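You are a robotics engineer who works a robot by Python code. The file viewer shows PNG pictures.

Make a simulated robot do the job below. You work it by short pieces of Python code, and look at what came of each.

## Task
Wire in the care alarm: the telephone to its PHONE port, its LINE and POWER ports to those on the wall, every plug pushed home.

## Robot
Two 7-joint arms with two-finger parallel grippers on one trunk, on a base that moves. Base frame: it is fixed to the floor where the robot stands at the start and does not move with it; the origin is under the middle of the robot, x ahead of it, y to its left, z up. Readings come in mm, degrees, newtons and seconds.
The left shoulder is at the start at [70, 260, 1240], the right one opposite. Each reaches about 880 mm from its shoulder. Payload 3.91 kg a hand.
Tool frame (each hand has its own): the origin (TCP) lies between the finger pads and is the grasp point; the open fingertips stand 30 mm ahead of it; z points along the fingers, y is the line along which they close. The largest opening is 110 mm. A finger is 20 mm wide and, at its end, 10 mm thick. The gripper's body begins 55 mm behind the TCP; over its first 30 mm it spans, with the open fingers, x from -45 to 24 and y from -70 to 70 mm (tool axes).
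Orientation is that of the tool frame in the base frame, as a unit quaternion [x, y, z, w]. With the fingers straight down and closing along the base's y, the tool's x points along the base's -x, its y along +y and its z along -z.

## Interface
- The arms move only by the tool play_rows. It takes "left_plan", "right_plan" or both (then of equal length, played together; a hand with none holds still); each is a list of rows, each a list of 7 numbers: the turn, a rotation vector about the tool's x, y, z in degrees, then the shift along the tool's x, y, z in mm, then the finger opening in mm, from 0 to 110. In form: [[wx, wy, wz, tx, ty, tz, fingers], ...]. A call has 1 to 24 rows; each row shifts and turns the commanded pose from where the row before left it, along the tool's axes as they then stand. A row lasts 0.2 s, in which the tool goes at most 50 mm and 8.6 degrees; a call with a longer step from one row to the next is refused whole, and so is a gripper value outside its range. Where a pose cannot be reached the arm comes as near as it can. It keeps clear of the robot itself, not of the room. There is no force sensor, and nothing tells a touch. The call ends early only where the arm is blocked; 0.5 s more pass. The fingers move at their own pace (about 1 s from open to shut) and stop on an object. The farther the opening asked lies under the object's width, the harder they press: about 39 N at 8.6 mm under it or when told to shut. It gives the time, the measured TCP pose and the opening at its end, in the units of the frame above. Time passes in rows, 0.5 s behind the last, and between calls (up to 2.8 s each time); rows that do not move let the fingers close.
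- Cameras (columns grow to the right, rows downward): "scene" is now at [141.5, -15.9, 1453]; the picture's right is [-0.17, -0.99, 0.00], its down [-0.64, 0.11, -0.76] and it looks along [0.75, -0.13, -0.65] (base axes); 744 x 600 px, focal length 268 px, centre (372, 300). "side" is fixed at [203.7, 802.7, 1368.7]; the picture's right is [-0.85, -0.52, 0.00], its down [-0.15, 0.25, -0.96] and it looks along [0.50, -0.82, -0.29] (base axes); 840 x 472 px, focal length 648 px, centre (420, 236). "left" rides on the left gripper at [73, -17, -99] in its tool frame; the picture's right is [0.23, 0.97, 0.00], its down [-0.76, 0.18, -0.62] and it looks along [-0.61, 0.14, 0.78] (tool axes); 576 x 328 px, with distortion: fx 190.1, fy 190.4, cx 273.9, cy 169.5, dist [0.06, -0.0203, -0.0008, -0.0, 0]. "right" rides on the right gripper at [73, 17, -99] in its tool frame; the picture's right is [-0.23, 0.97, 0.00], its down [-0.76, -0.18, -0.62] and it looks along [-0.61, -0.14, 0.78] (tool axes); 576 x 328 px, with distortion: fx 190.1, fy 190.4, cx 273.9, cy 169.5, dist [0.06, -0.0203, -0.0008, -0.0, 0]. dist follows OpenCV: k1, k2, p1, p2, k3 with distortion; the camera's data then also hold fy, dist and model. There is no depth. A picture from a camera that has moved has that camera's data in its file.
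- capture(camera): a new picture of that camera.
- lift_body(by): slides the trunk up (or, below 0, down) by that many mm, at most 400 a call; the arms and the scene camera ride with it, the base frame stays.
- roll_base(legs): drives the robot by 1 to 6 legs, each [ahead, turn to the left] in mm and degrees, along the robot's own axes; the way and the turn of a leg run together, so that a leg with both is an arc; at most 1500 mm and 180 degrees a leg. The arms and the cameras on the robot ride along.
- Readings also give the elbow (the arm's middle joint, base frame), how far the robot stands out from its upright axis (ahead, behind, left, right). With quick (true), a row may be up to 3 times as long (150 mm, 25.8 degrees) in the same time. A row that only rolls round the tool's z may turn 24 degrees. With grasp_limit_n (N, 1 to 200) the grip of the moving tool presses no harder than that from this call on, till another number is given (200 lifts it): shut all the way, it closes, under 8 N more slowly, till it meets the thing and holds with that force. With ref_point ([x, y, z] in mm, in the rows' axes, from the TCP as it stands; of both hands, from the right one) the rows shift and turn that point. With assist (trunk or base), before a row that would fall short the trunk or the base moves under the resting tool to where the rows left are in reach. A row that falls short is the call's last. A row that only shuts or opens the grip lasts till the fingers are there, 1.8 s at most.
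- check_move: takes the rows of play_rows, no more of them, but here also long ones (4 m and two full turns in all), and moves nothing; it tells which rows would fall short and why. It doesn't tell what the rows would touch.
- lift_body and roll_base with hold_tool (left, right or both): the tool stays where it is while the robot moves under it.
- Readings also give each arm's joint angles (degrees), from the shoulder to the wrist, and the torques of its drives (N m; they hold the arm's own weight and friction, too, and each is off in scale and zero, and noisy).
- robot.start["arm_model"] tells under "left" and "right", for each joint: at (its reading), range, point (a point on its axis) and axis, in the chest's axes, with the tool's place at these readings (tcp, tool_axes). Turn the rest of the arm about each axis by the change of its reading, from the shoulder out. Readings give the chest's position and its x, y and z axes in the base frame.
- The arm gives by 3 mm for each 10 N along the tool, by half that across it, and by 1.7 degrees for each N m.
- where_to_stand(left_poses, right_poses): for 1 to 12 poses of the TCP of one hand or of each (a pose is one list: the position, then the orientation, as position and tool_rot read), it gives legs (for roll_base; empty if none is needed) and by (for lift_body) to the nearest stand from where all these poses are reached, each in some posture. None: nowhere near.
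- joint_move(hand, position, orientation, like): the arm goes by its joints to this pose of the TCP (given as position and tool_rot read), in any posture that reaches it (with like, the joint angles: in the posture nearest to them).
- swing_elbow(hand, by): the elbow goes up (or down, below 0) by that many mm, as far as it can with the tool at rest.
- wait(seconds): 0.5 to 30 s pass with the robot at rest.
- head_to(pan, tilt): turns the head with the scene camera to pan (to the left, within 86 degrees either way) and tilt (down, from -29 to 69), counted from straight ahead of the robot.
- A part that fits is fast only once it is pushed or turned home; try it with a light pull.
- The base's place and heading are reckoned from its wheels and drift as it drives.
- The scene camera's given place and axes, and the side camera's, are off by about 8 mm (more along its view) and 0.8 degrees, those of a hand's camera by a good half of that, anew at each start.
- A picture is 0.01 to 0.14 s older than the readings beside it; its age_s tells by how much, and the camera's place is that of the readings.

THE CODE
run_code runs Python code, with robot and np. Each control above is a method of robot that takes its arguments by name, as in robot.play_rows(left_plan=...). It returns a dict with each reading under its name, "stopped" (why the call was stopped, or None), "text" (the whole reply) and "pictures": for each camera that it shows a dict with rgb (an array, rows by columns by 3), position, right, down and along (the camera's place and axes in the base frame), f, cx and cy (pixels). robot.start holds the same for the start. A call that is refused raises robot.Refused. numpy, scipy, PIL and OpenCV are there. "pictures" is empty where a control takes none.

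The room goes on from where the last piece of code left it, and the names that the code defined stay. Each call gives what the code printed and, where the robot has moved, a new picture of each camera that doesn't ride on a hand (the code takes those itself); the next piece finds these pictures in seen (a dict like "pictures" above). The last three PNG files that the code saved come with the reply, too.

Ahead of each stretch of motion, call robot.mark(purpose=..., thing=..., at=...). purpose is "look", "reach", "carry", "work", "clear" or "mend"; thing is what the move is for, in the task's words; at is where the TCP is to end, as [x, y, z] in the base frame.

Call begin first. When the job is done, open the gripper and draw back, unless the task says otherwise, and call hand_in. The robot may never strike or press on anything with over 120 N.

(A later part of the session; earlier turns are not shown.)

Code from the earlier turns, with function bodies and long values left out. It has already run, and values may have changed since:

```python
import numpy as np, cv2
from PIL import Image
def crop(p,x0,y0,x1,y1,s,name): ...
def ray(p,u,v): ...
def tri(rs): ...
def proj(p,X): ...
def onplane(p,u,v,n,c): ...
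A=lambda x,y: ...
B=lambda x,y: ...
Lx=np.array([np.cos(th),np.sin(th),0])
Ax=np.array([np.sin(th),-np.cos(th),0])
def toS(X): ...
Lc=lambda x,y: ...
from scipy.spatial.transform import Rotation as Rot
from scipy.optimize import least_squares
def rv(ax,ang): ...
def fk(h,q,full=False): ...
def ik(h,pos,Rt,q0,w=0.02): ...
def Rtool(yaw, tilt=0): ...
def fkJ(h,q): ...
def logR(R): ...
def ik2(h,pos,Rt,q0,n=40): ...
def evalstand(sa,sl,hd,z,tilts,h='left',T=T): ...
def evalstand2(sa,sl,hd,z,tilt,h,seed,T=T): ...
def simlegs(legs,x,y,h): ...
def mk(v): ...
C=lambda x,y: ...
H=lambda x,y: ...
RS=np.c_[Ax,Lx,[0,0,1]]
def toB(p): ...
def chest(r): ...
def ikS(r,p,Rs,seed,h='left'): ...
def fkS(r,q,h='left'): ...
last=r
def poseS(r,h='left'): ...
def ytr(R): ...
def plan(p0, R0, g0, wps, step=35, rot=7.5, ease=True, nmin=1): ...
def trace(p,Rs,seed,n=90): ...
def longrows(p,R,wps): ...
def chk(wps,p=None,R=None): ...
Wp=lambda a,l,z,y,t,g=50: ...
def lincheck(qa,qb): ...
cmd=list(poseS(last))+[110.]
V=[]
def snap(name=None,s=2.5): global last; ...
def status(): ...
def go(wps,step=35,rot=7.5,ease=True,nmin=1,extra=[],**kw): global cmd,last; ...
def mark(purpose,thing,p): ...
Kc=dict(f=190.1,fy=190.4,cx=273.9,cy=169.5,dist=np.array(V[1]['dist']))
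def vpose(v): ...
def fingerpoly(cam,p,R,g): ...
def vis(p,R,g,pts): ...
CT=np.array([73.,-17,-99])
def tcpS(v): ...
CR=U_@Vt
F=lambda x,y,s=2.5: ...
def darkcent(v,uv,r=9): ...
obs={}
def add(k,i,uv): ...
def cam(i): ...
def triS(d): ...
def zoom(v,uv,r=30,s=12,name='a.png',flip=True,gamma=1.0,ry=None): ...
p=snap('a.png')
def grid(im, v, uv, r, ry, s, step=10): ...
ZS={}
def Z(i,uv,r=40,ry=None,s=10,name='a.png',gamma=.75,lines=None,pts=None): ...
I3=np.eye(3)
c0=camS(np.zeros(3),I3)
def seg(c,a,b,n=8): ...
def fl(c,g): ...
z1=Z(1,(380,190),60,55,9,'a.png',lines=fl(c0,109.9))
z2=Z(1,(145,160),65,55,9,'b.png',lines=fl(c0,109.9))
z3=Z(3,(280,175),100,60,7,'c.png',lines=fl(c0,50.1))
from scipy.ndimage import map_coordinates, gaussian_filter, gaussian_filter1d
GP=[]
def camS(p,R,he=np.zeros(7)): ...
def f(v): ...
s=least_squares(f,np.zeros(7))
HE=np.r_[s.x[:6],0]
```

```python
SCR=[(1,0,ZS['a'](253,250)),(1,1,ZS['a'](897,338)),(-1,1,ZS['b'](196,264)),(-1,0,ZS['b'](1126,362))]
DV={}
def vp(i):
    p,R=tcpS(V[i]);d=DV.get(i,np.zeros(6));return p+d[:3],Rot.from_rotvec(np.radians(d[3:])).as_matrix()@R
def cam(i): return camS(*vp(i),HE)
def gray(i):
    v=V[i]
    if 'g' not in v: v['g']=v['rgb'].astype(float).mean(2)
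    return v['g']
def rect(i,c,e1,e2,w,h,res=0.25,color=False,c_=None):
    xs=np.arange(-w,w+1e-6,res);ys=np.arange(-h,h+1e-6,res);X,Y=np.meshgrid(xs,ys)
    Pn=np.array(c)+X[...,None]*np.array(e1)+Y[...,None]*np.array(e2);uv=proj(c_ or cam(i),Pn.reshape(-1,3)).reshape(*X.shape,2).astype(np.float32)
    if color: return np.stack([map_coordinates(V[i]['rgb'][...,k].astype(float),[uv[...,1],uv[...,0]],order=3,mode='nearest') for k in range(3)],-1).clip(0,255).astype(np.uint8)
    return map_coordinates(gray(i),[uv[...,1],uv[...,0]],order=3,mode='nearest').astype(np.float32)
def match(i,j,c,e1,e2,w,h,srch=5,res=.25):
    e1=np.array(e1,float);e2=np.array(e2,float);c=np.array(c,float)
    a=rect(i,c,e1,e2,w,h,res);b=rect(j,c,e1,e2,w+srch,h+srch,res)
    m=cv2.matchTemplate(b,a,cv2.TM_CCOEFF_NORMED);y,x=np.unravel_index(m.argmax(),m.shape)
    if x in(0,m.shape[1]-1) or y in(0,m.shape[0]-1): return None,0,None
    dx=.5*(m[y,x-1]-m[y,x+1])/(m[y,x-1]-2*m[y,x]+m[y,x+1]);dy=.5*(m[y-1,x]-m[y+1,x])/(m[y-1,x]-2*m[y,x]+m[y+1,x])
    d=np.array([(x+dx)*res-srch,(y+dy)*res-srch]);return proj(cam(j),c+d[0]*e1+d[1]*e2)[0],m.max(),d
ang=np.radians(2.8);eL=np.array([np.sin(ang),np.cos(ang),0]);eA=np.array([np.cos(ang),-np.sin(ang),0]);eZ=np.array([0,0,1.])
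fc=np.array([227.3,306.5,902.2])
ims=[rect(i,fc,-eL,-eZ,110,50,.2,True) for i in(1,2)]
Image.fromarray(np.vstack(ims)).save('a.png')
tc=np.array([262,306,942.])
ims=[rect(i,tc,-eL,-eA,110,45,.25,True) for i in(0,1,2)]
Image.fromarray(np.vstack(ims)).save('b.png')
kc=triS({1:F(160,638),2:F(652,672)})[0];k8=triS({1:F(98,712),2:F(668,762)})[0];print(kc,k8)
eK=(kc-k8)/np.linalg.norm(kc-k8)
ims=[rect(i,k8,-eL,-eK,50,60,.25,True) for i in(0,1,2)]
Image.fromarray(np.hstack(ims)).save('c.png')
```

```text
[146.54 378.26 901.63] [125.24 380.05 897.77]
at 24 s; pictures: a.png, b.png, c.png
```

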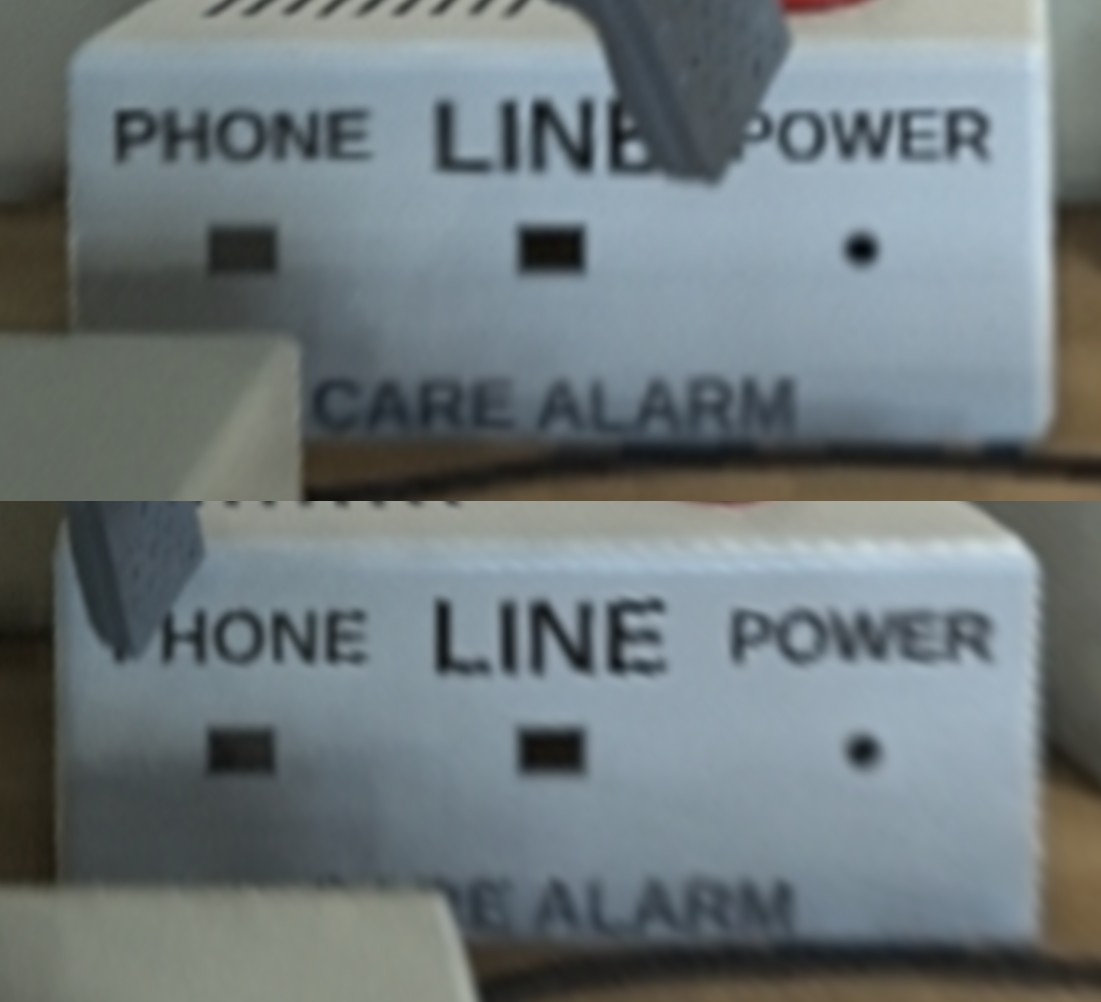

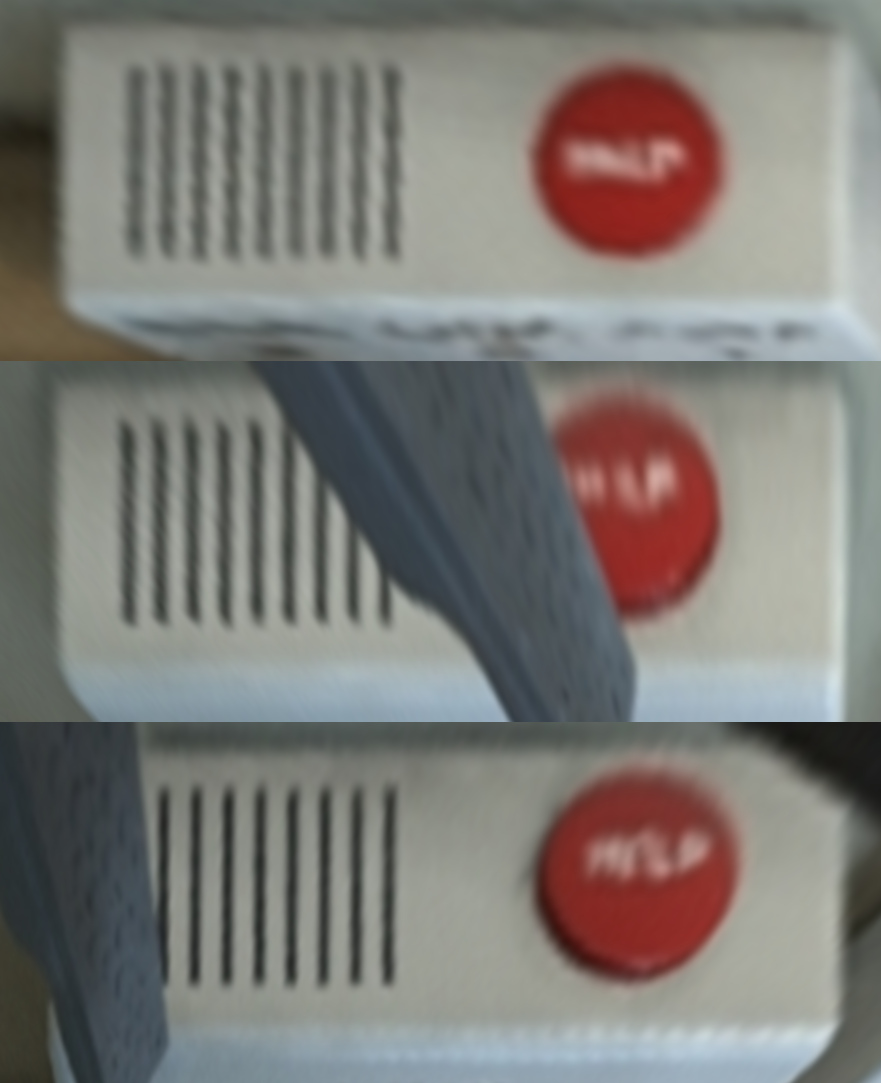

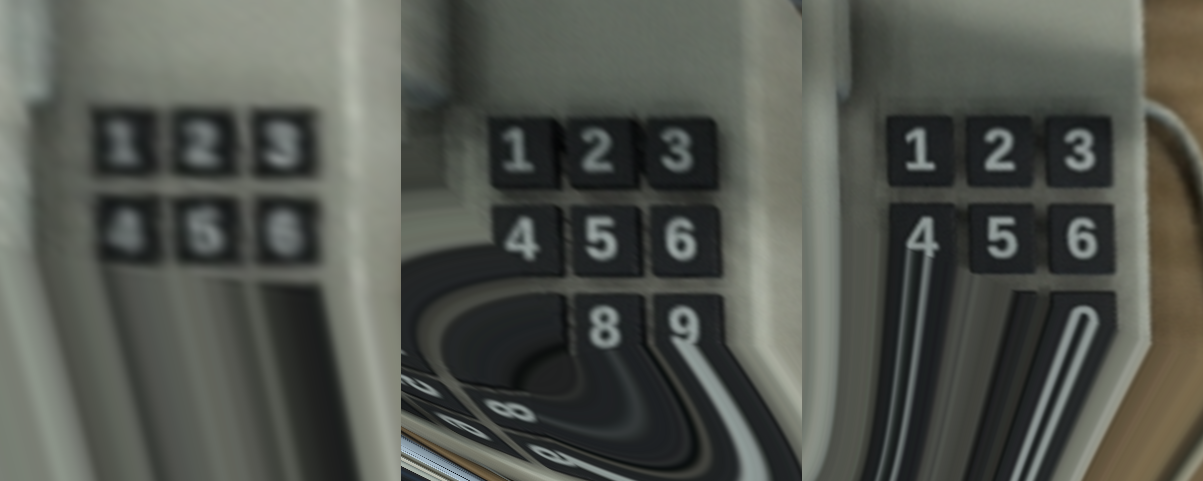

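```python
obs={};PT={}
def addpatch(name,ref,others,c,e1,e2,w,h,thr=.7,srch=5,sig=.25):
    c=np.array(c,float)
    if name not in obs: obs[name]={ref:(proj(cam(ref),c)[0],sig)};PT[name]=c
    for j in others:
        uv,sc_,d=match(ref,j,c,e1,e2,w,h,srch)
        print(name,j,round(float(sc_),2),d)
        if uv is not None and sc_>thr: obs[name][j]=(uv,sig)
face=lambda x,y:fc-eL*(x-550)*.2-eZ*(y-250)*.2
for n,x,y,w,h in [('PHONE',243,250,10,7.5),('LINE',551,250,10,7.5),('POWER',861,250,6,6),('tONE',290,136,19,8),('tLI',490,136,14,10),('tWER',915,136,18,8),('tALA',620,404,17,6),('tRM',760,404,10,6)]:
    addpatch(n,1,[2],face(x,y),-eL,-eZ,w,h)
wl=np.array([242.2,121,903.4])
addpatch('WLINE',1,[2],wl,-eL,-eZ,10,7.5);addpatch('tWL',1,[2],wl+eZ*23+eL*6,-eL,-eZ,14,10)
key=lambda x,y:k8-eL*(x-200)*.25-eK*(y-240)*.25
for n,x,y,o in [('k1',117,150,[0,1]),('k2',197,150,[0,1]),('k3',277,150,[0,1]),('k5',200,238,[0,1]),('k6',280,238,[0,1])]:
    addpatch(n,2,o,key(x,y),-eL,-eK,6.5,6.5)
top=lambda x,y:tc-eL*(x-440)*.25-eA*(y-180)*.25
addpatch('grR',2,[0],top(375,165),-eL,-eA,14,30,srch=3.5)
addpatch('grF',2,[0,1],top(245,255),-eL,-eA,16,8,srch=3.5)
addpatch('grB',2,[0,1],top(200,70),-eL,-eA,12,8,srch=3.5)
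Z(2,F(70,705),34,24,20,'a.png',gamma=.55);Z(3,F(738,465),26,30,16,'b.png',gamma=.55)
```

```text
PHONE 2 0.99 [-0.25  0.09]
LINE 2 1.0 [-0.    0.09]
POWER 2 1.0 [0.32 0.19]
tONE 2 0.95 [-0.47  0.  ]
tLI 2 0.98 [-0.26 -0.03]
tWER 2 0.92 [0.22 0.08]
tALA 2 0.97 [-0.51 -0.17]
tRM 2 0.95 [-0.38  0.05]
WLINE 2 0.99 [ 0.02 -0.08]
tWL 2 0.61 [-0.19  0.72]
k1 0 0.84 [ 1.06 -1.88]
k1 1 0.97 [-0.33  0.09]
k2 0 0.83 [ 0.9  -1.69]
k2 1 0.98 [-0.44  0.06]
k3 0 0.86 [ 0.97 -1.41]
k3 1 0.98 [-0.52 -0.01]
k5 0 0.81 [ 1.16 -1.54]
k5 1 0.98 [-0.    0.21]
k6 0 0.82 [ 1.09 -1.46]
k6 1 0.98 [-0.11  0.23]
grR 0 0.94 [ 0.8  -0.87]
grF 0 0.92 [ 1.26 -1.35]
grF 1 0.97 [-0.47 -0.52]
grB 0 0.91 [0.93 0.19]
grB 1 0.95 [-1.2  -1.17]
at 24 s; pictures: a.png, b.png
```

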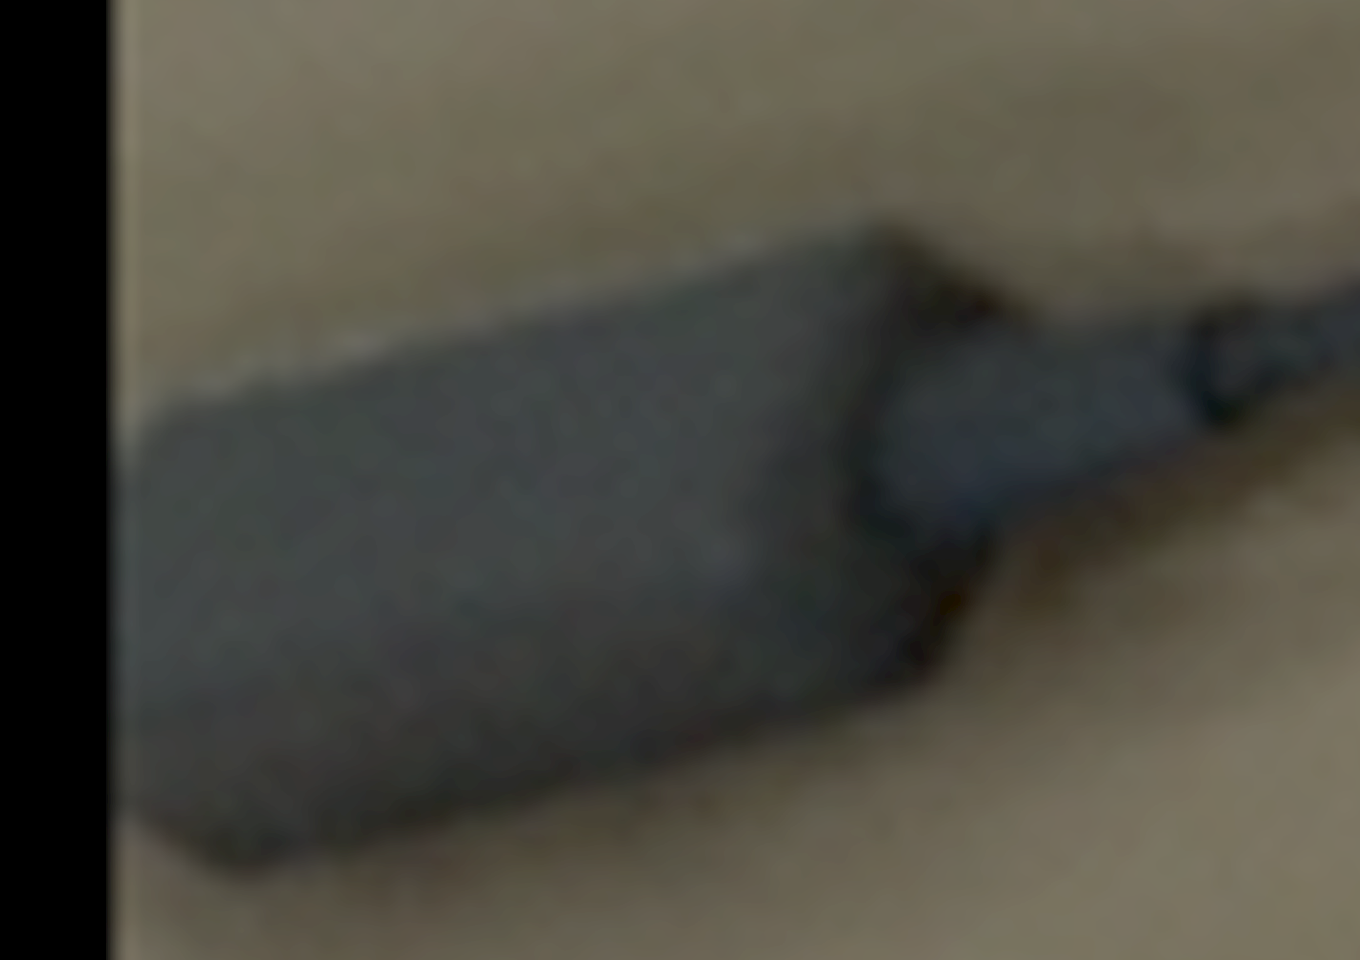

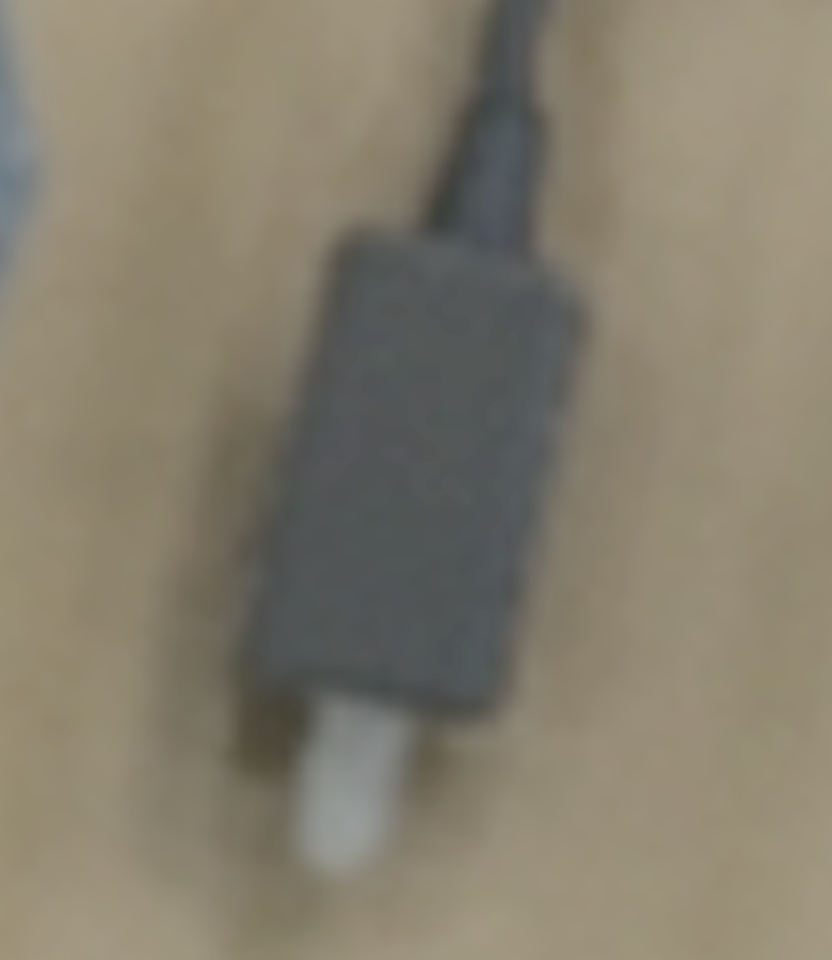

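```python
za,zb=ZS['a'],ZS['b']
def addpt(n,d,sig=.6):
    obs[n]={i:(np.array(uv),sig) for i,uv in d.items()};PT[n]=triS(d)[0]
addpt('bk_relief',{2:za(1215,362),3:zb(508,108)})
addpt('bk_rtf',{2:za(872,226),3:zb(343,232)})
addpt('shelfBL',{0:H(918,163),2:F(45,556),3:F(513,527)},1.2)
def edgepts(i,a,b,n=20,w=3,sign=0):
    # subpixel edge points near the image polyline a..b
    a=np.array(a,float);b=np.array(b,float);t=(b-a)/np.linalg.norm(b-a);nn=np.array([-t[1],t[0]]);out=[]
    for q in np.linspace(a,b,n):
        ss=np.arange(-w,w+.01,.1);pr=0
        for k in(-1,0,1):
            pts=q+k*t+ss[:,None]*nn;pr=pr+map_coordinates(gray(i),[pts[:,1],pts[:,0]],order=3)
        d=np.gradient(gaussian_filter1d(pr,4));d=np.abs(d) if sign==0 else d*sign;k=d.argmax()
        if 3<k<len(ss)-4: out.append(q+ss[k]*nn)
    return np.array(out)
RAIL=np.r_[edgepts(1,F(530,240),F(1040,309),25,4),edgepts(3,F(340,211),F(490,233),8,4),edgepts(3,F(1030,309),F(1190,326),8,4)]
FE=[(1,109.9,1,edgepts(1,z1(645,135),z1(820,520),12)),(1,109.9,-1,edgepts(1,z2(485,135),z2(155,650),14)),(3,50.1,1,edgepts(3,z3(445,95),z3(528,490),12))]
def BA(verbose=True):
    global HE,DV,GX
    names=list(obs);vs=sorted({i for k in obs for i in obs[k]});base={i:tcpS(V[i]) for i in vs}
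    x0=np.r_[HE,GX,np.concatenate([DV.get(i,np.zeros(6)) for i in vs]),np.concatenate([PT[k] for k in names])]
    ng=len(GX);byv={i:[(j,obs[k][i]) for j,k in enumerate(names) if i in obs[k]] for i in vs}
    def lineres(c,P1,P2,uvs):
        q=proj(c,np.linspace(P1,P2,60));out=[]
        d=np.linalg.norm(uvs[:,None]-q[None,:-1],axis=2).argmin(1);t=q[d+1]-q[d];t/=np.linalg.norm(t,axis=1)[:,None];e=uvs-q[d]
        return t[:,0]*e[:,1]-t[:,1]*e[:,0]
    def f(x,parts=False):
        he=x[:7];g_=x[7:7+ng];dv=x[7+ng:7+ng+6*len(vs)].reshape(-1,6);X=x[7+ng+6*len(vs):].reshape(-1,3);R_={}
        c=camS(np.zeros(3),I3,he);off,hw,zt,sx,sz,y0,y1,rz=g_
        R_['fing']=np.concatenate([(proj(c,np.array([np.sign(xx)*hw,s*(g/2+off),zt]))[0]-uv)/.6 for g,s,xx,uv in GP])
        R_['scr']=np.concatenate([(proj(c,np.array([sx,s*(y0,y1)[k],sz]))[0]-uv)/.25 for s,k,uv in SCR])
        R_['rail']=lineres(c,[sx,-60,rz],[sx,60,rz],RAIL)/.5
        R_['fe']=np.concatenate([lineres(c,[-hw,s*(g/2+off),-45],[-hw,s*(g/2+off),32],e)/1.0 for i,g,s,e in FE])
        R_['prior']=np.r_[he[:3]/6,he[3:6]/.5,he[6]/.2,(off-.3)/.7,(hw-9.8)/.4,(zt-30)/.4,(sx-22)/3]
        R_['dv']=(dv/np.array([.3,.3,.3,.05,.05,.05])).ravel()
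        for n,i in enumerate(vs):
            p,R=base[i];c=camS(p+dv[n,:3],Rot.from_rotvec(np.radians(dv[n,3:])).as_matrix()@R,he)
            js=[j for j,o in byv[i]];R_['v%d'%i]=((proj(c,X[js])-np.array([o[0] for j,o in byv[i]]))/np.array([o[1] for j,o in byv[i]])[:,None]).ravel()
        ix={k:j for j,k in enumerate(names)}
        R_['lvl']=np.array([X[ix[a],2]-X[ix[b],2] for a,b in[('PHONE','LINE'),('LINE','POWER')]])/.2
        return R_ if parts else np.concatenate(list(R_.values()))
    s=least_squares(f,x0,loss='soft_l1',f_scale=2,x_scale='jac');x=s.x
    HE=x[:7].copy();GX=x[7:7+ng].copy();DV={i:x[7+ng+6*n:13+ng+6*n].copy() for n,i in enumerate(vs)}
    X=x[7+ng+6*len(vs):].reshape(-1,3)
    sd=np.sqrt(np.diag(np.linalg.pinv(s.jac.T@s.jac)));sX=sd[7+ng+6*len(vs):].reshape(-1,3)
    for j,k in enumerate(names): PT[k]=X[j]
    if verbose:
        print('HE',HE,'+-',sd[:7],'GX',GX);print({k:round(float(np.sqrt(np.mean(v**2))),2) for k,v in f(x,True).items()})
        for i in vs: print('dv',i,DV[i])
        for j,k in enumerate(names):
            if verbose>1 or k.isupper(): print(k,X[j],sX[j])
GX=np.array([.5,9.8,30,22,-62,45,28,-55.])
BA(2)
```

```text
HE [-2.5   0.64  6.87  0.09 -0.09  0.34 -0.02] +- [0.41 0.24 0.8  0.12 0.08 0.05 0.19] GX [  1.02   9.53  29.9   24.9  -64.79  45.1   24.71 -56.71]
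{'fing': 0.55, 'scr': 0.38, 'rail': 0.32, 'fe': 0.19, 'prior': 0.64, 'dv': 0.25, 'v0': 0.39, 'v1': 0.17, 'v2': 0.14, 'v3': 0.2, 'lvl': 0.07}
dv 0 [ 0.02  0.    0.04  0.01 -0.01  0.  ]
dv 1 [ 0.07  0.06 -0.23 -0.    0.01 -0.  ]
dv 2 [-0.15 -0.01  0.17 -0.01 -0.    0.  ]
dv 3 [ 0.05 -0.04  0.01 -0.   -0.   -0.  ]
PHONE [230.36 367.96 901.94] [0.7  0.39 0.71]
LINE [226.91 306.25 901.96] [0.73 0.36 0.7 ]
POWER [223.42 244.34 901.97] [0.8  0.42 0.71]
tONE [230.31 358.63 924.55] [0.73 0.38 0.73]
tLI [227.93 318.45 924.67] [0.75 0.35 0.73]
tWER [223.   233.52 924.75] [0.83 0.43 0.75]
tALA [226.61 292.76 870.67] [0.85 0.39 0.88]
tRM [224.99 264.73 870.66] [0.88 0.42 0.89]
WLINE [241.26 121.18 902.59] [1.12 0.83 0.91]
tWL [  95.47  190.95 1009.41] [0.23 0.32 0.39]
k1 [148.   399.05 902.57] [0.54 0.44 0.78]
k2 [146.9  379.1  902.65] [0.54 0.41 0.76]
k3 [145.83 359.15 902.7 ] [0.54 0.39 0.75]
k5 [125.41 380.17 898.49] [0.52 0.43 0.78]
k6 [124.32 360.22 898.54] [0.53 0.4  0.77]
grR [265.66 321.98 942.14] [0.76 0.41 0.75]
grF [245.39 355.36 942.13] [0.67 0.36 0.68]
grB [290.88 364.26 942.55] [0.8  0.4  0.71]
bk_relief [229.06 532.52 865.92] [0.64 0.58 1.18]
bk_rtf [236.67 543.05 871.83] [0.63 0.58 1.16]
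shelfBL [318.03 594.97 859.03] [1.53 1.29 2.11]
at 24 s; pictures: none, as the robot has not moved
```

```python
del obs['tWL'],PT['tWL']
def rotframe(deg):
    global Ax,Lx,RS,cmd
    a=np.radians(deg);M=np.array([[np.cos(a),np.sin(a),0],[-np.sin(a),np.cos(a),0],[0,0,1]]) # new axes in old coords (columns)
    RS=RS@M;Ax=RS[:,0].copy();Lx=RS[:,1].copy()
    for k in PT: PT[k]=M.T@PT[k]
    for i in DV: DV[i]=np.r_[M.T@DV[i][:3],M.T@DV[i][3:]]
    cmd=[M.T@cmd[0],M.T@cmd[1],cmd[2]]
rotframe(3.2)
for k in PT: print(k,PT[k])
print(cmd[0],ytr(cmd[1]),vp(3)[0],ytr(vp(3)[1]))
e=edgepts(1,F(790,498),F(940,499),10,3);print('wall box bottom',np.array([onplane(cam(1),*q,[1,0,0],PT['WLINE'][0]) for q in e])[:,2])
e=edgepts(1,F(20,458),F(220,460),10,3);print('shelf back edge',np.array([onplane(cam(1),*q,[0,0,1],859.5) for q in e])[:,0])
def boxedges(c,R,lo,hi):
    L=[];cs=[np.array([x,y,z]) for x in(lo[0],hi[0]) for y in(lo[1],hi[1]) for z in(lo[2],hi[2])]
    for i in range(8):
        for j in range(i+1,8):
            if (cs[i]!=cs[j]).sum()==1: L.append((c+R@cs[i],c+R@cs[j]))
    return L
def plugdraw(i,c,R,dim,tip,rel=None):
    # c: centre of body's front face; x along tip
    cm=cam(i) if isinstance(i,int) else i;Lb,Wb,Hb=dim
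    E=boxedges(c,R,[-Lb,-Wb/2,-Hb/2],[0,Wb/2,Hb/2])+boxedges(c,R,[0,-tip[1]/2,-tip[2]/2],[tip[0],tip[1]/2,tip[2]/2])
    return [seg(cm,a,b,4) for a,b in E]
for n,uv in [('rear far',(343,232)),('rear near',(592,290)),('front far',(250,680)),('front near',(503,712))]:
    print(n,onplane(cam(3),*zb(*uv),[0,0,1],872.5))
print('tip',onplane(cam(3),*zb(335,878),[0,0,1],866))
Rz=lambda d:rv([0,0,1],np.radians(d))
c=np.array([198,585.,866]);
```

```text
PHONE [209.46 380.25 901.94]
LINE [209.46 318.44 901.96]
POWER [209.43 256.43 901.97]
tONE [209.94 370.93 924.55]
tLI [209.8  330.67 924.67]
tWER [209.62 245.6  924.75]
tALA [209.91 304.96 870.67]
tRM [209.87 276.88 870.66]
WLINE [234.12 134.46 902.59]
k1 [125.49 406.69 902.57]
k2 [125.51 386.7  902.65]
k3 [125.55 366.73 902.7 ]
k5 [103.99 386.58 898.49]
k6 [104.02 366.6  898.54]
grR [247.27 336.3  942.14]
grF [225.17 368.5  942.13]
grB [270.09 379.92 942.55]
bk_relief [198.98 544.48 865.92]
bk_rtf [205.98 555.42 871.83]
shelfBL [284.32 611.8  859.03]
[187.18 557.32 940.  ] [-88.8 -25.    0. ] [188.29 556.84 939.58] [-88.49 -24.74   0.12]
wall box bottom [866.01 866.1  866.41 865.31 864.22 864.35 863.26 868.74 865.01 865.19]
shelf back edge [280.88 281.04 280.14 287.22 278.67 279.84 280.   278.11 278.95 284.95]
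rear far [205.86 555.51 872.5 ]
rear near [190.27 555.78 872.5 ]
front far [204.85 582.42 872.5 ]
front near [189.92 580.88 872.5 ]
tip [198.22 592.39 866.  ]
at 24 s; pictures: none, as the robot has not moved
```

```python
for uv in[(300,858),(560,782),(860,700)]: print('bottom',onplane(cam(2),*za(*uv),[1,0,0],190.3))
for uv in[(220,396),(520,318),(820,238)]: print('top far',onplane(cam(2),*za(*uv),[1,0,0],205.5))
for i in (0,): 
    Z(0,H(915,95),25,15,24,'c.png',gamma=.6,lines=plugdraw(0,np.array([197.6,581.7,865.7]),Rz(91),(26.5,15.5,13),(10,5.5,5.5)))
Z(2,F(70,705),34,24,20,'a.png',gamma=.55,lines=plugdraw(2,np.array([197.6,581.7,865.7]),Rz(91),(26.5,15.5,13),(10,5.5,5.5)))
Z(3,F(738,465),26,30,16,'b.png',gamma=.55,lines=plugdraw(3,np.array([197.6,581.7,865.7]),Rz(91),(26.5,15.5,13),(10,5.5,5.5)))
```

```text
bottom [190.3  575.61 861.49]
bottom [190.3  565.28 862.33]
bottom [190.3  554.81 862.45]
top far [205.5  578.13 871.95]
top far [205.5  566.96 872.29]
top far [205.5  556.58 872.51]
at 24 s; pictures: c.png, a.png, b.png
```

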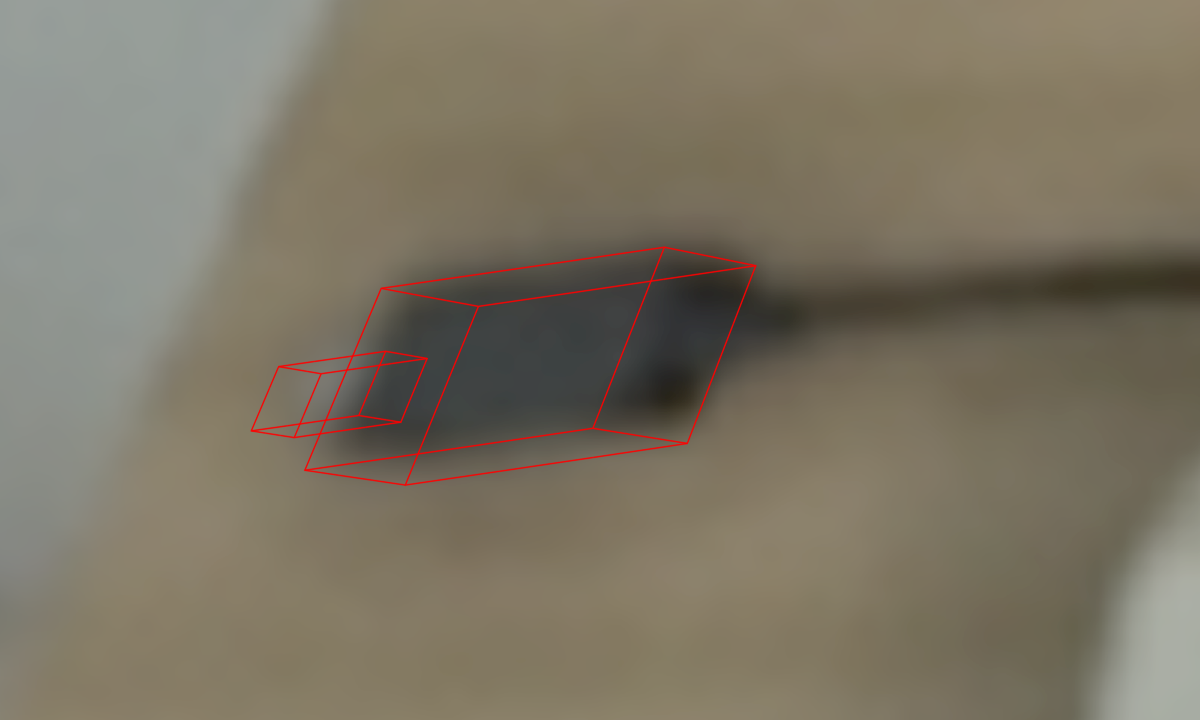

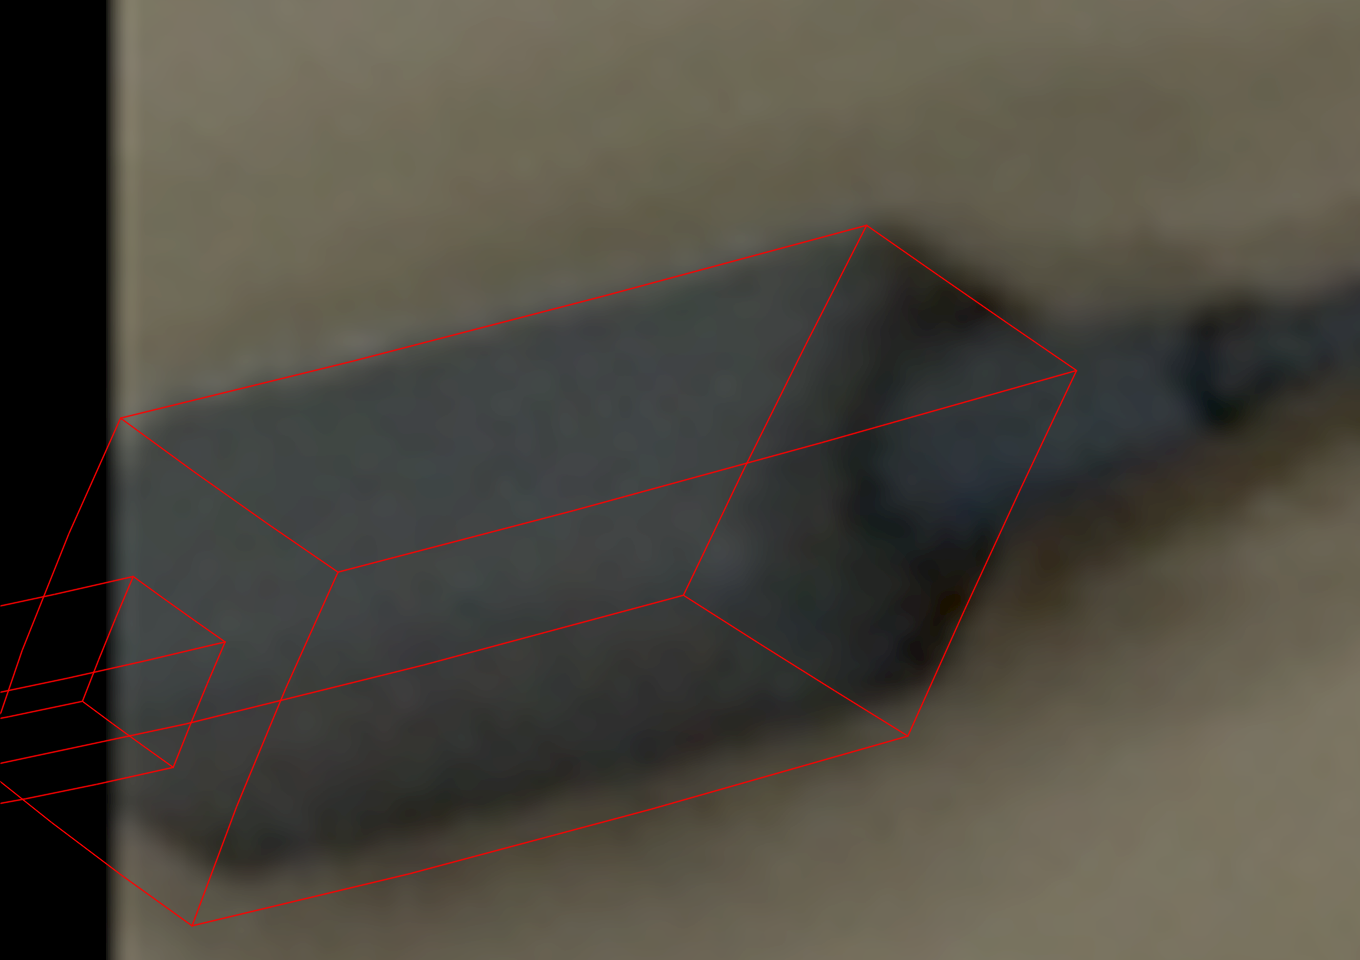

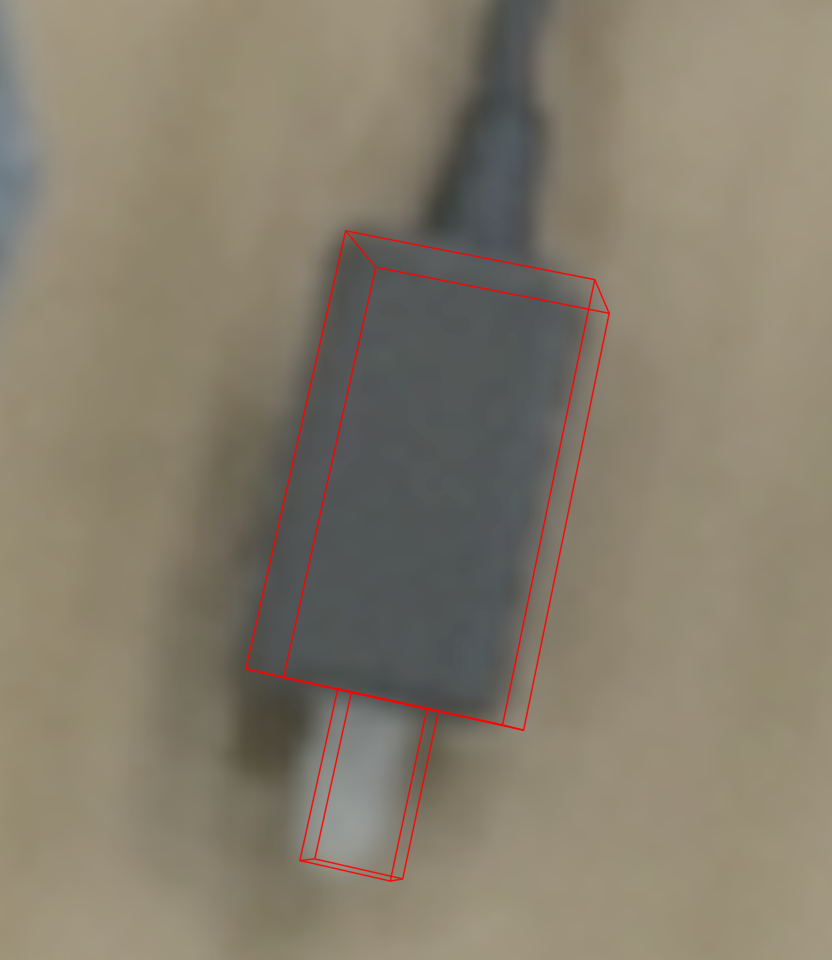

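```python
def sync():
    global cmd
    p,R=tcpS(V[-1]);cmd=[p,R,cmd[2]]
def now():
    p,R=tcpS(V[-1]);print('view',len(V)-1,'pose',p,ytr(R),'grip',V[-1]['grip'])
def graspTCP(tipc,yaw,tilt,zlow):
    R=Rtool(yaw,tilt);z=zlow+10*abs(np.sin(np.radians(tilt)))
    return np.array([tipc[0],tipc[1],z])-30*R[:,2],R
sync()
pg,Rg=graspTCP((198.7,567.5),-89,-25,861.5);print(pg)
go([(pg+[0,0,20],Rg,38),(pg,Rg,32)],step=14)
snap();now()
i=len(V)-1
Z(i,(283,140),50,45,11,'a.png',gamma=.6,lines=plugdraw(i,np.array([198.6,581.7,866.3]),Rz(91),(26.3,14.5,13),(10,5.5,5.5)))
```

```text
[198.92 554.82 892.92]
5 rows
meas [198.94, 555.17, 892.5] [-89.33, -24.96, -0.3] cmd [198.92, 554.82, 892.92] [-89.0, -25.0, 0.0] grip 32.0 stopped None 
 q [69.3, 49.0, -124.7, 48.8, -53.9, -2.6, 30.4] tau [15.85, 7.94, 1.5, -1.12, -0.12, -0.28, 0.06] chest z 1403.8 t 26.0
view 4 pose [197.55 554.52 892.2 ] [-89.4  -24.99  -0.09] grip 32.0
at 26 s; pictures: scene, side, a.png
```

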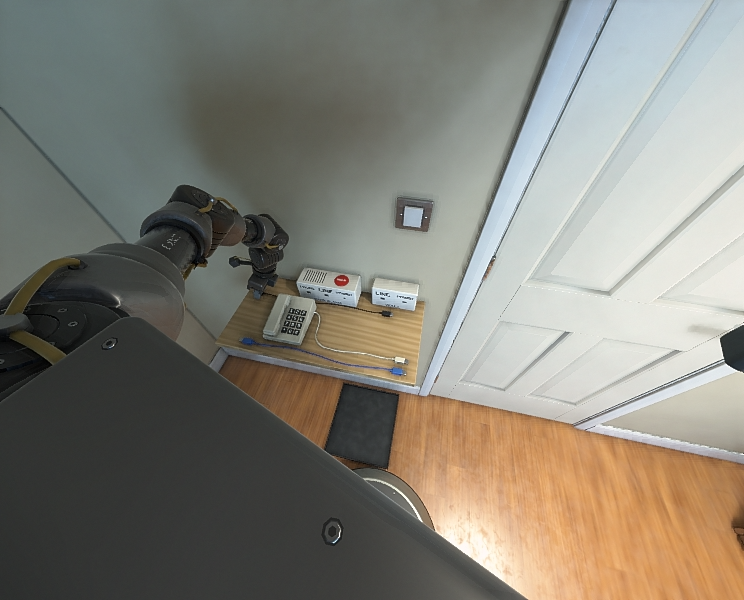

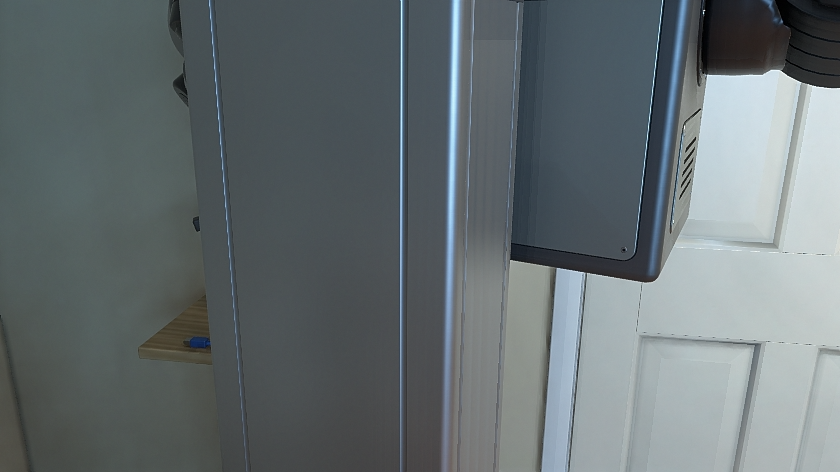

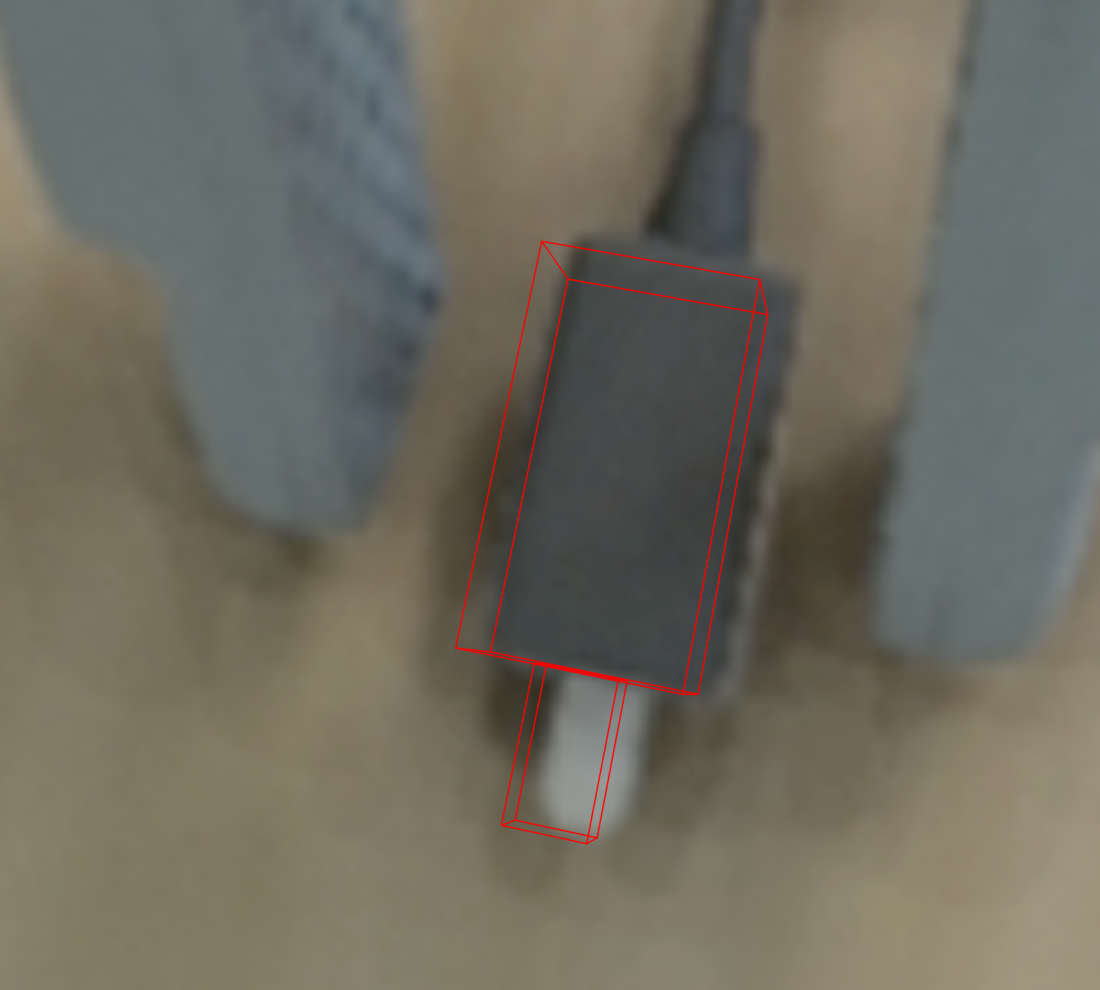

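```python
def grip(g,n=1,**kw):
    global last
    last=robot.play_rows(left_plan=[[0,0,0,0,0,0,g]]*n,**kw);cmd[2]=g;status()
grip(0)
snap('b.png');now()
i=len(V)-1
Z(i,(283,140),50,45,11,'a.png',gamma=.6)
```

```text
meas [198.02, 554.12, 892.9] [-89.38, -25.14, -0.04] cmd [198.92, 554.82, 892.92] [-89.0, -25.0, 0.0] grip 14.7 stopped None 
 q [69.4, 49.2, -124.6, 49.4, -53.9, -3.2, 30.7] tau [16.49, 7.45, 2.09, -0.93, -0.23, -0.17, 0.07] chest z 1403.8 t 26.5
view 5 pose [198.65 554.33 893.22] [-89.34 -25.07   0.09] grip 14.7
at 27 s; pictures: scene, side, b.png, a.png
```

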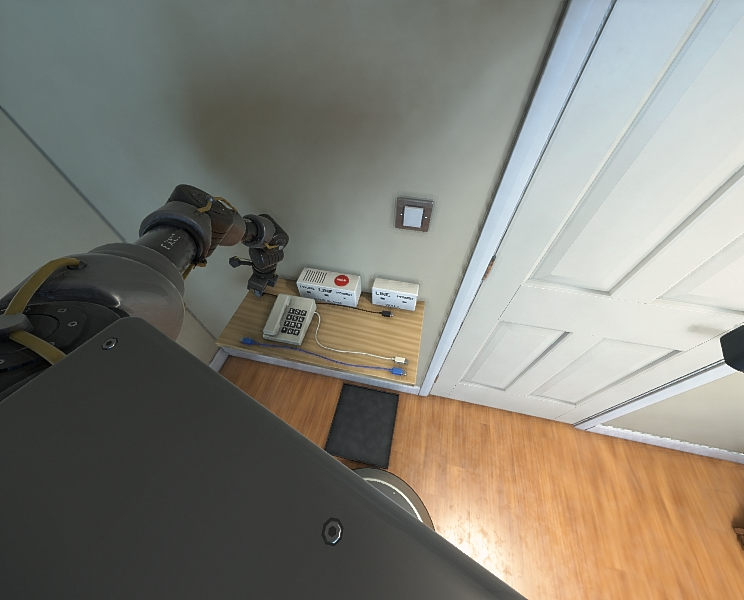

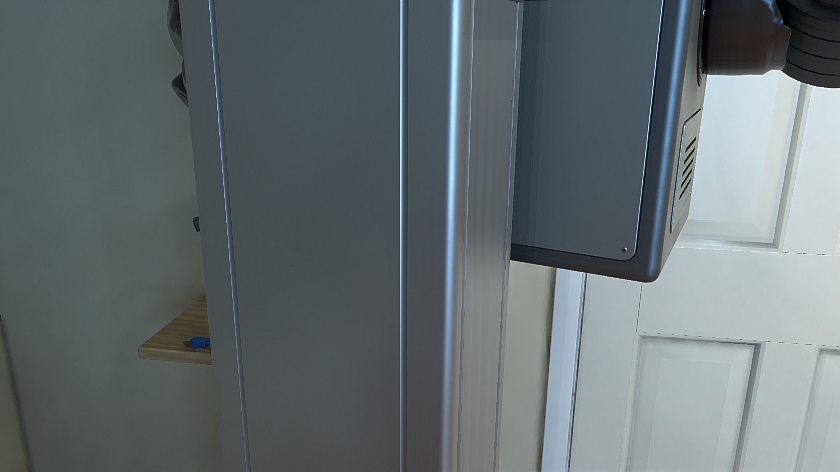

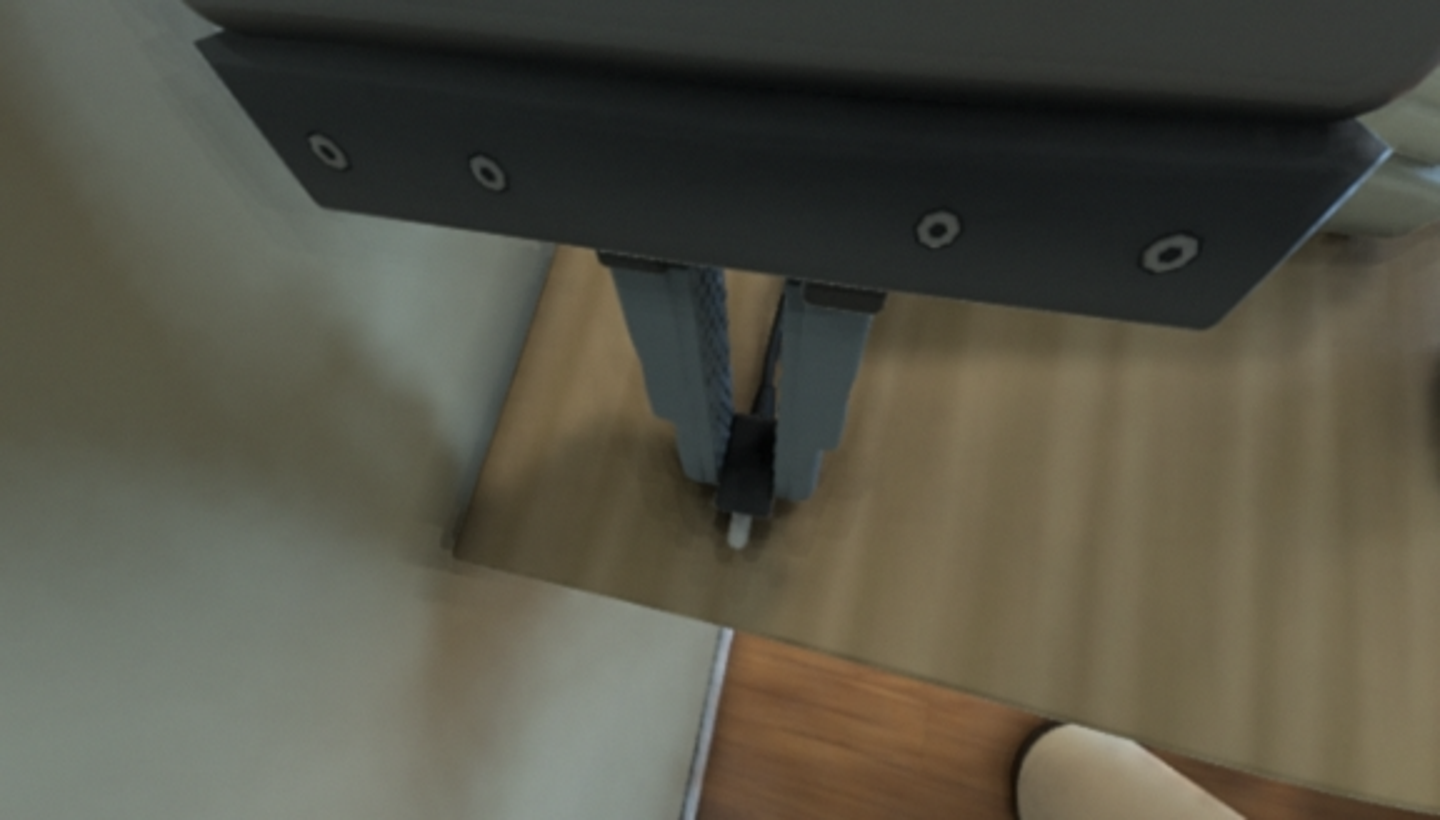

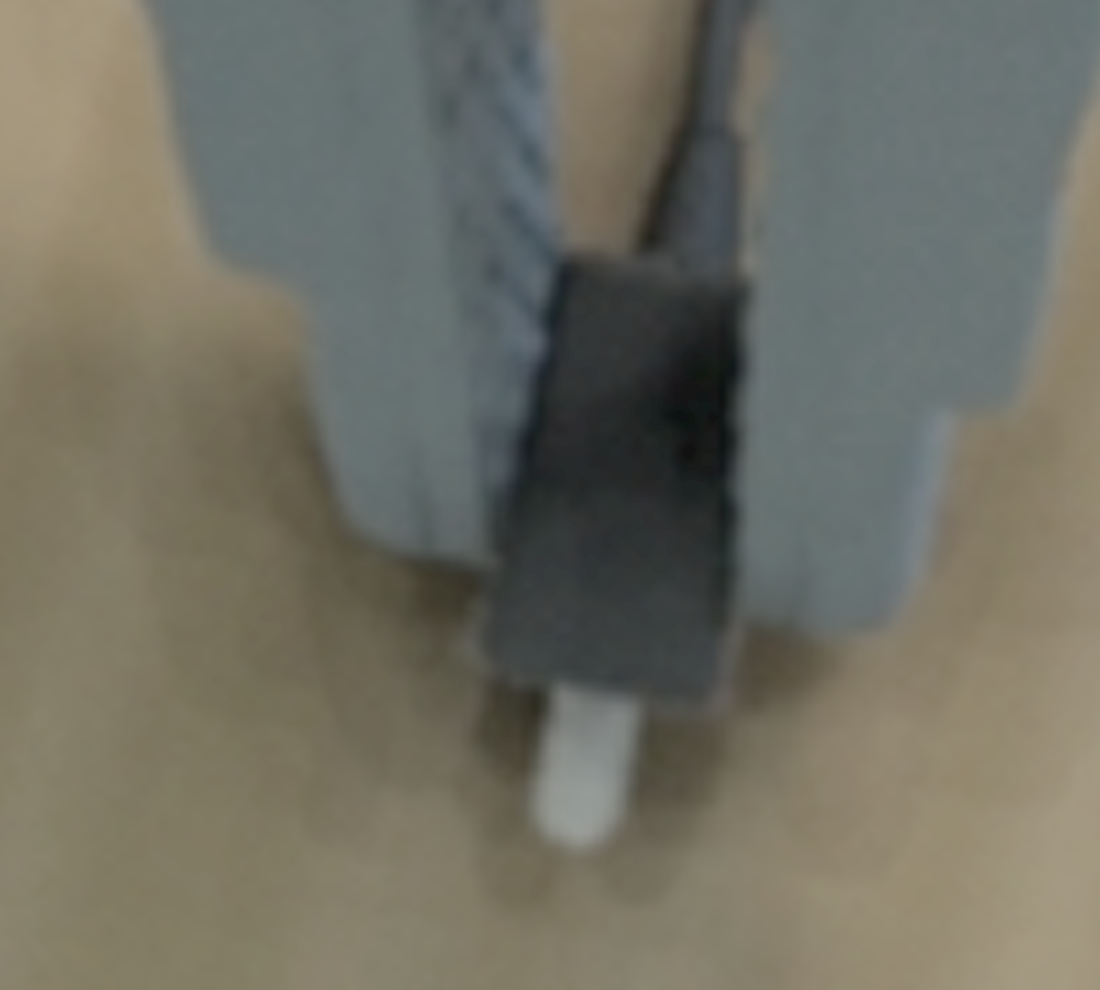

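```python
def tcpS(v):
    Rc=np.c_[v['right'],v['down'],v['along']];U_,_,Vt=np.linalg.svd(Rc);Rc=U_@Vt
    Rt=Rc@CR.T;p=(v['position']-Rt@CT+v['tcp'])/2
    Rm=Rot.from_matrix([Rt,v['R']]).mean().as_matrix()
    return toS(p),RS.T@Rm
DV={}
pG=(tcpS(V[4])[0]+tcpS(V[5])[0])/2;RG=Rot.from_matrix([tcpS(V[4])[1],tcpS(V[5])[1]]).mean().as_matrix()
cG=camS(pG,RG,HE)
tipE=onplane(cG,*ZS['a'](577,852),[0,0,1],866.3);tipB=onplane(cG,*ZS['a'](597,690),[0,0,1],866.3)
Ttip=RG.T@(tipE-pG);print(pG,ytr(RG),tipE,tipB,Ttip,RG.T@(tipB-pG))
def tcpFor(X,R,T): return np.array(X,float)-R@T
Ri=Rtool(-180,-25)
pre=tcpFor(PT['POWER']+[-22,0,0],Ri,Ttip);print(pre)
cmd=[pG.copy(),RG.copy(),0]
mark('carry',"power lead's plug to the care alarm's POWER port",tcpFor(PT['POWER']+[10,0,0],Ri,Ttip))
w=[(pG+[-2,-8,35],RG,0),Wp(185,490,1000,-105,-25,0),Wp(150,370,1050,-145,-25,0),Wp(125,275,1050,-178,-25,0)]
print(robot.check_move(left_plan=plan(*cmd,w,step=30))['text'])
go(w,step=30)
snap('a.png');now()
crop(robot.capture(camera='scene')['pictures']['scene'],205,255,435,395,6,'b.png')
```

```text
[198.29 554.54 892.71] [-89.36 -25.04  -0.08] [197.21 592.62 866.3 ] [198.11 582.66 866.3 ] [23.34 -0.61 40.05] [14.31  0.18 35.83]
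[149.35 255.82 928.4 ]
every row is in reach
16 rows
meas [125.87, 273.79, 1048.7] [-177.87, -25.04, -0.34] cmd [125.0, 275.0, 1050.0] [-178.0, -25.0, 0.0] grip 14.7 stopped None 
 q [91.3, 56.6, -118.6, 123.3, -63.3, -39.1, -7.0] tau [14.18, 2.05, 6.15, 2.81, 0.42, -0.37, 0.15] chest z 1406.4 t 30.1
view 6 pose [ 125.33  273.91 1048.87] [-177.87  -25.04   -0.31] grip 14.7
at 30 s; pictures: scene, side, a.png, b.png
```

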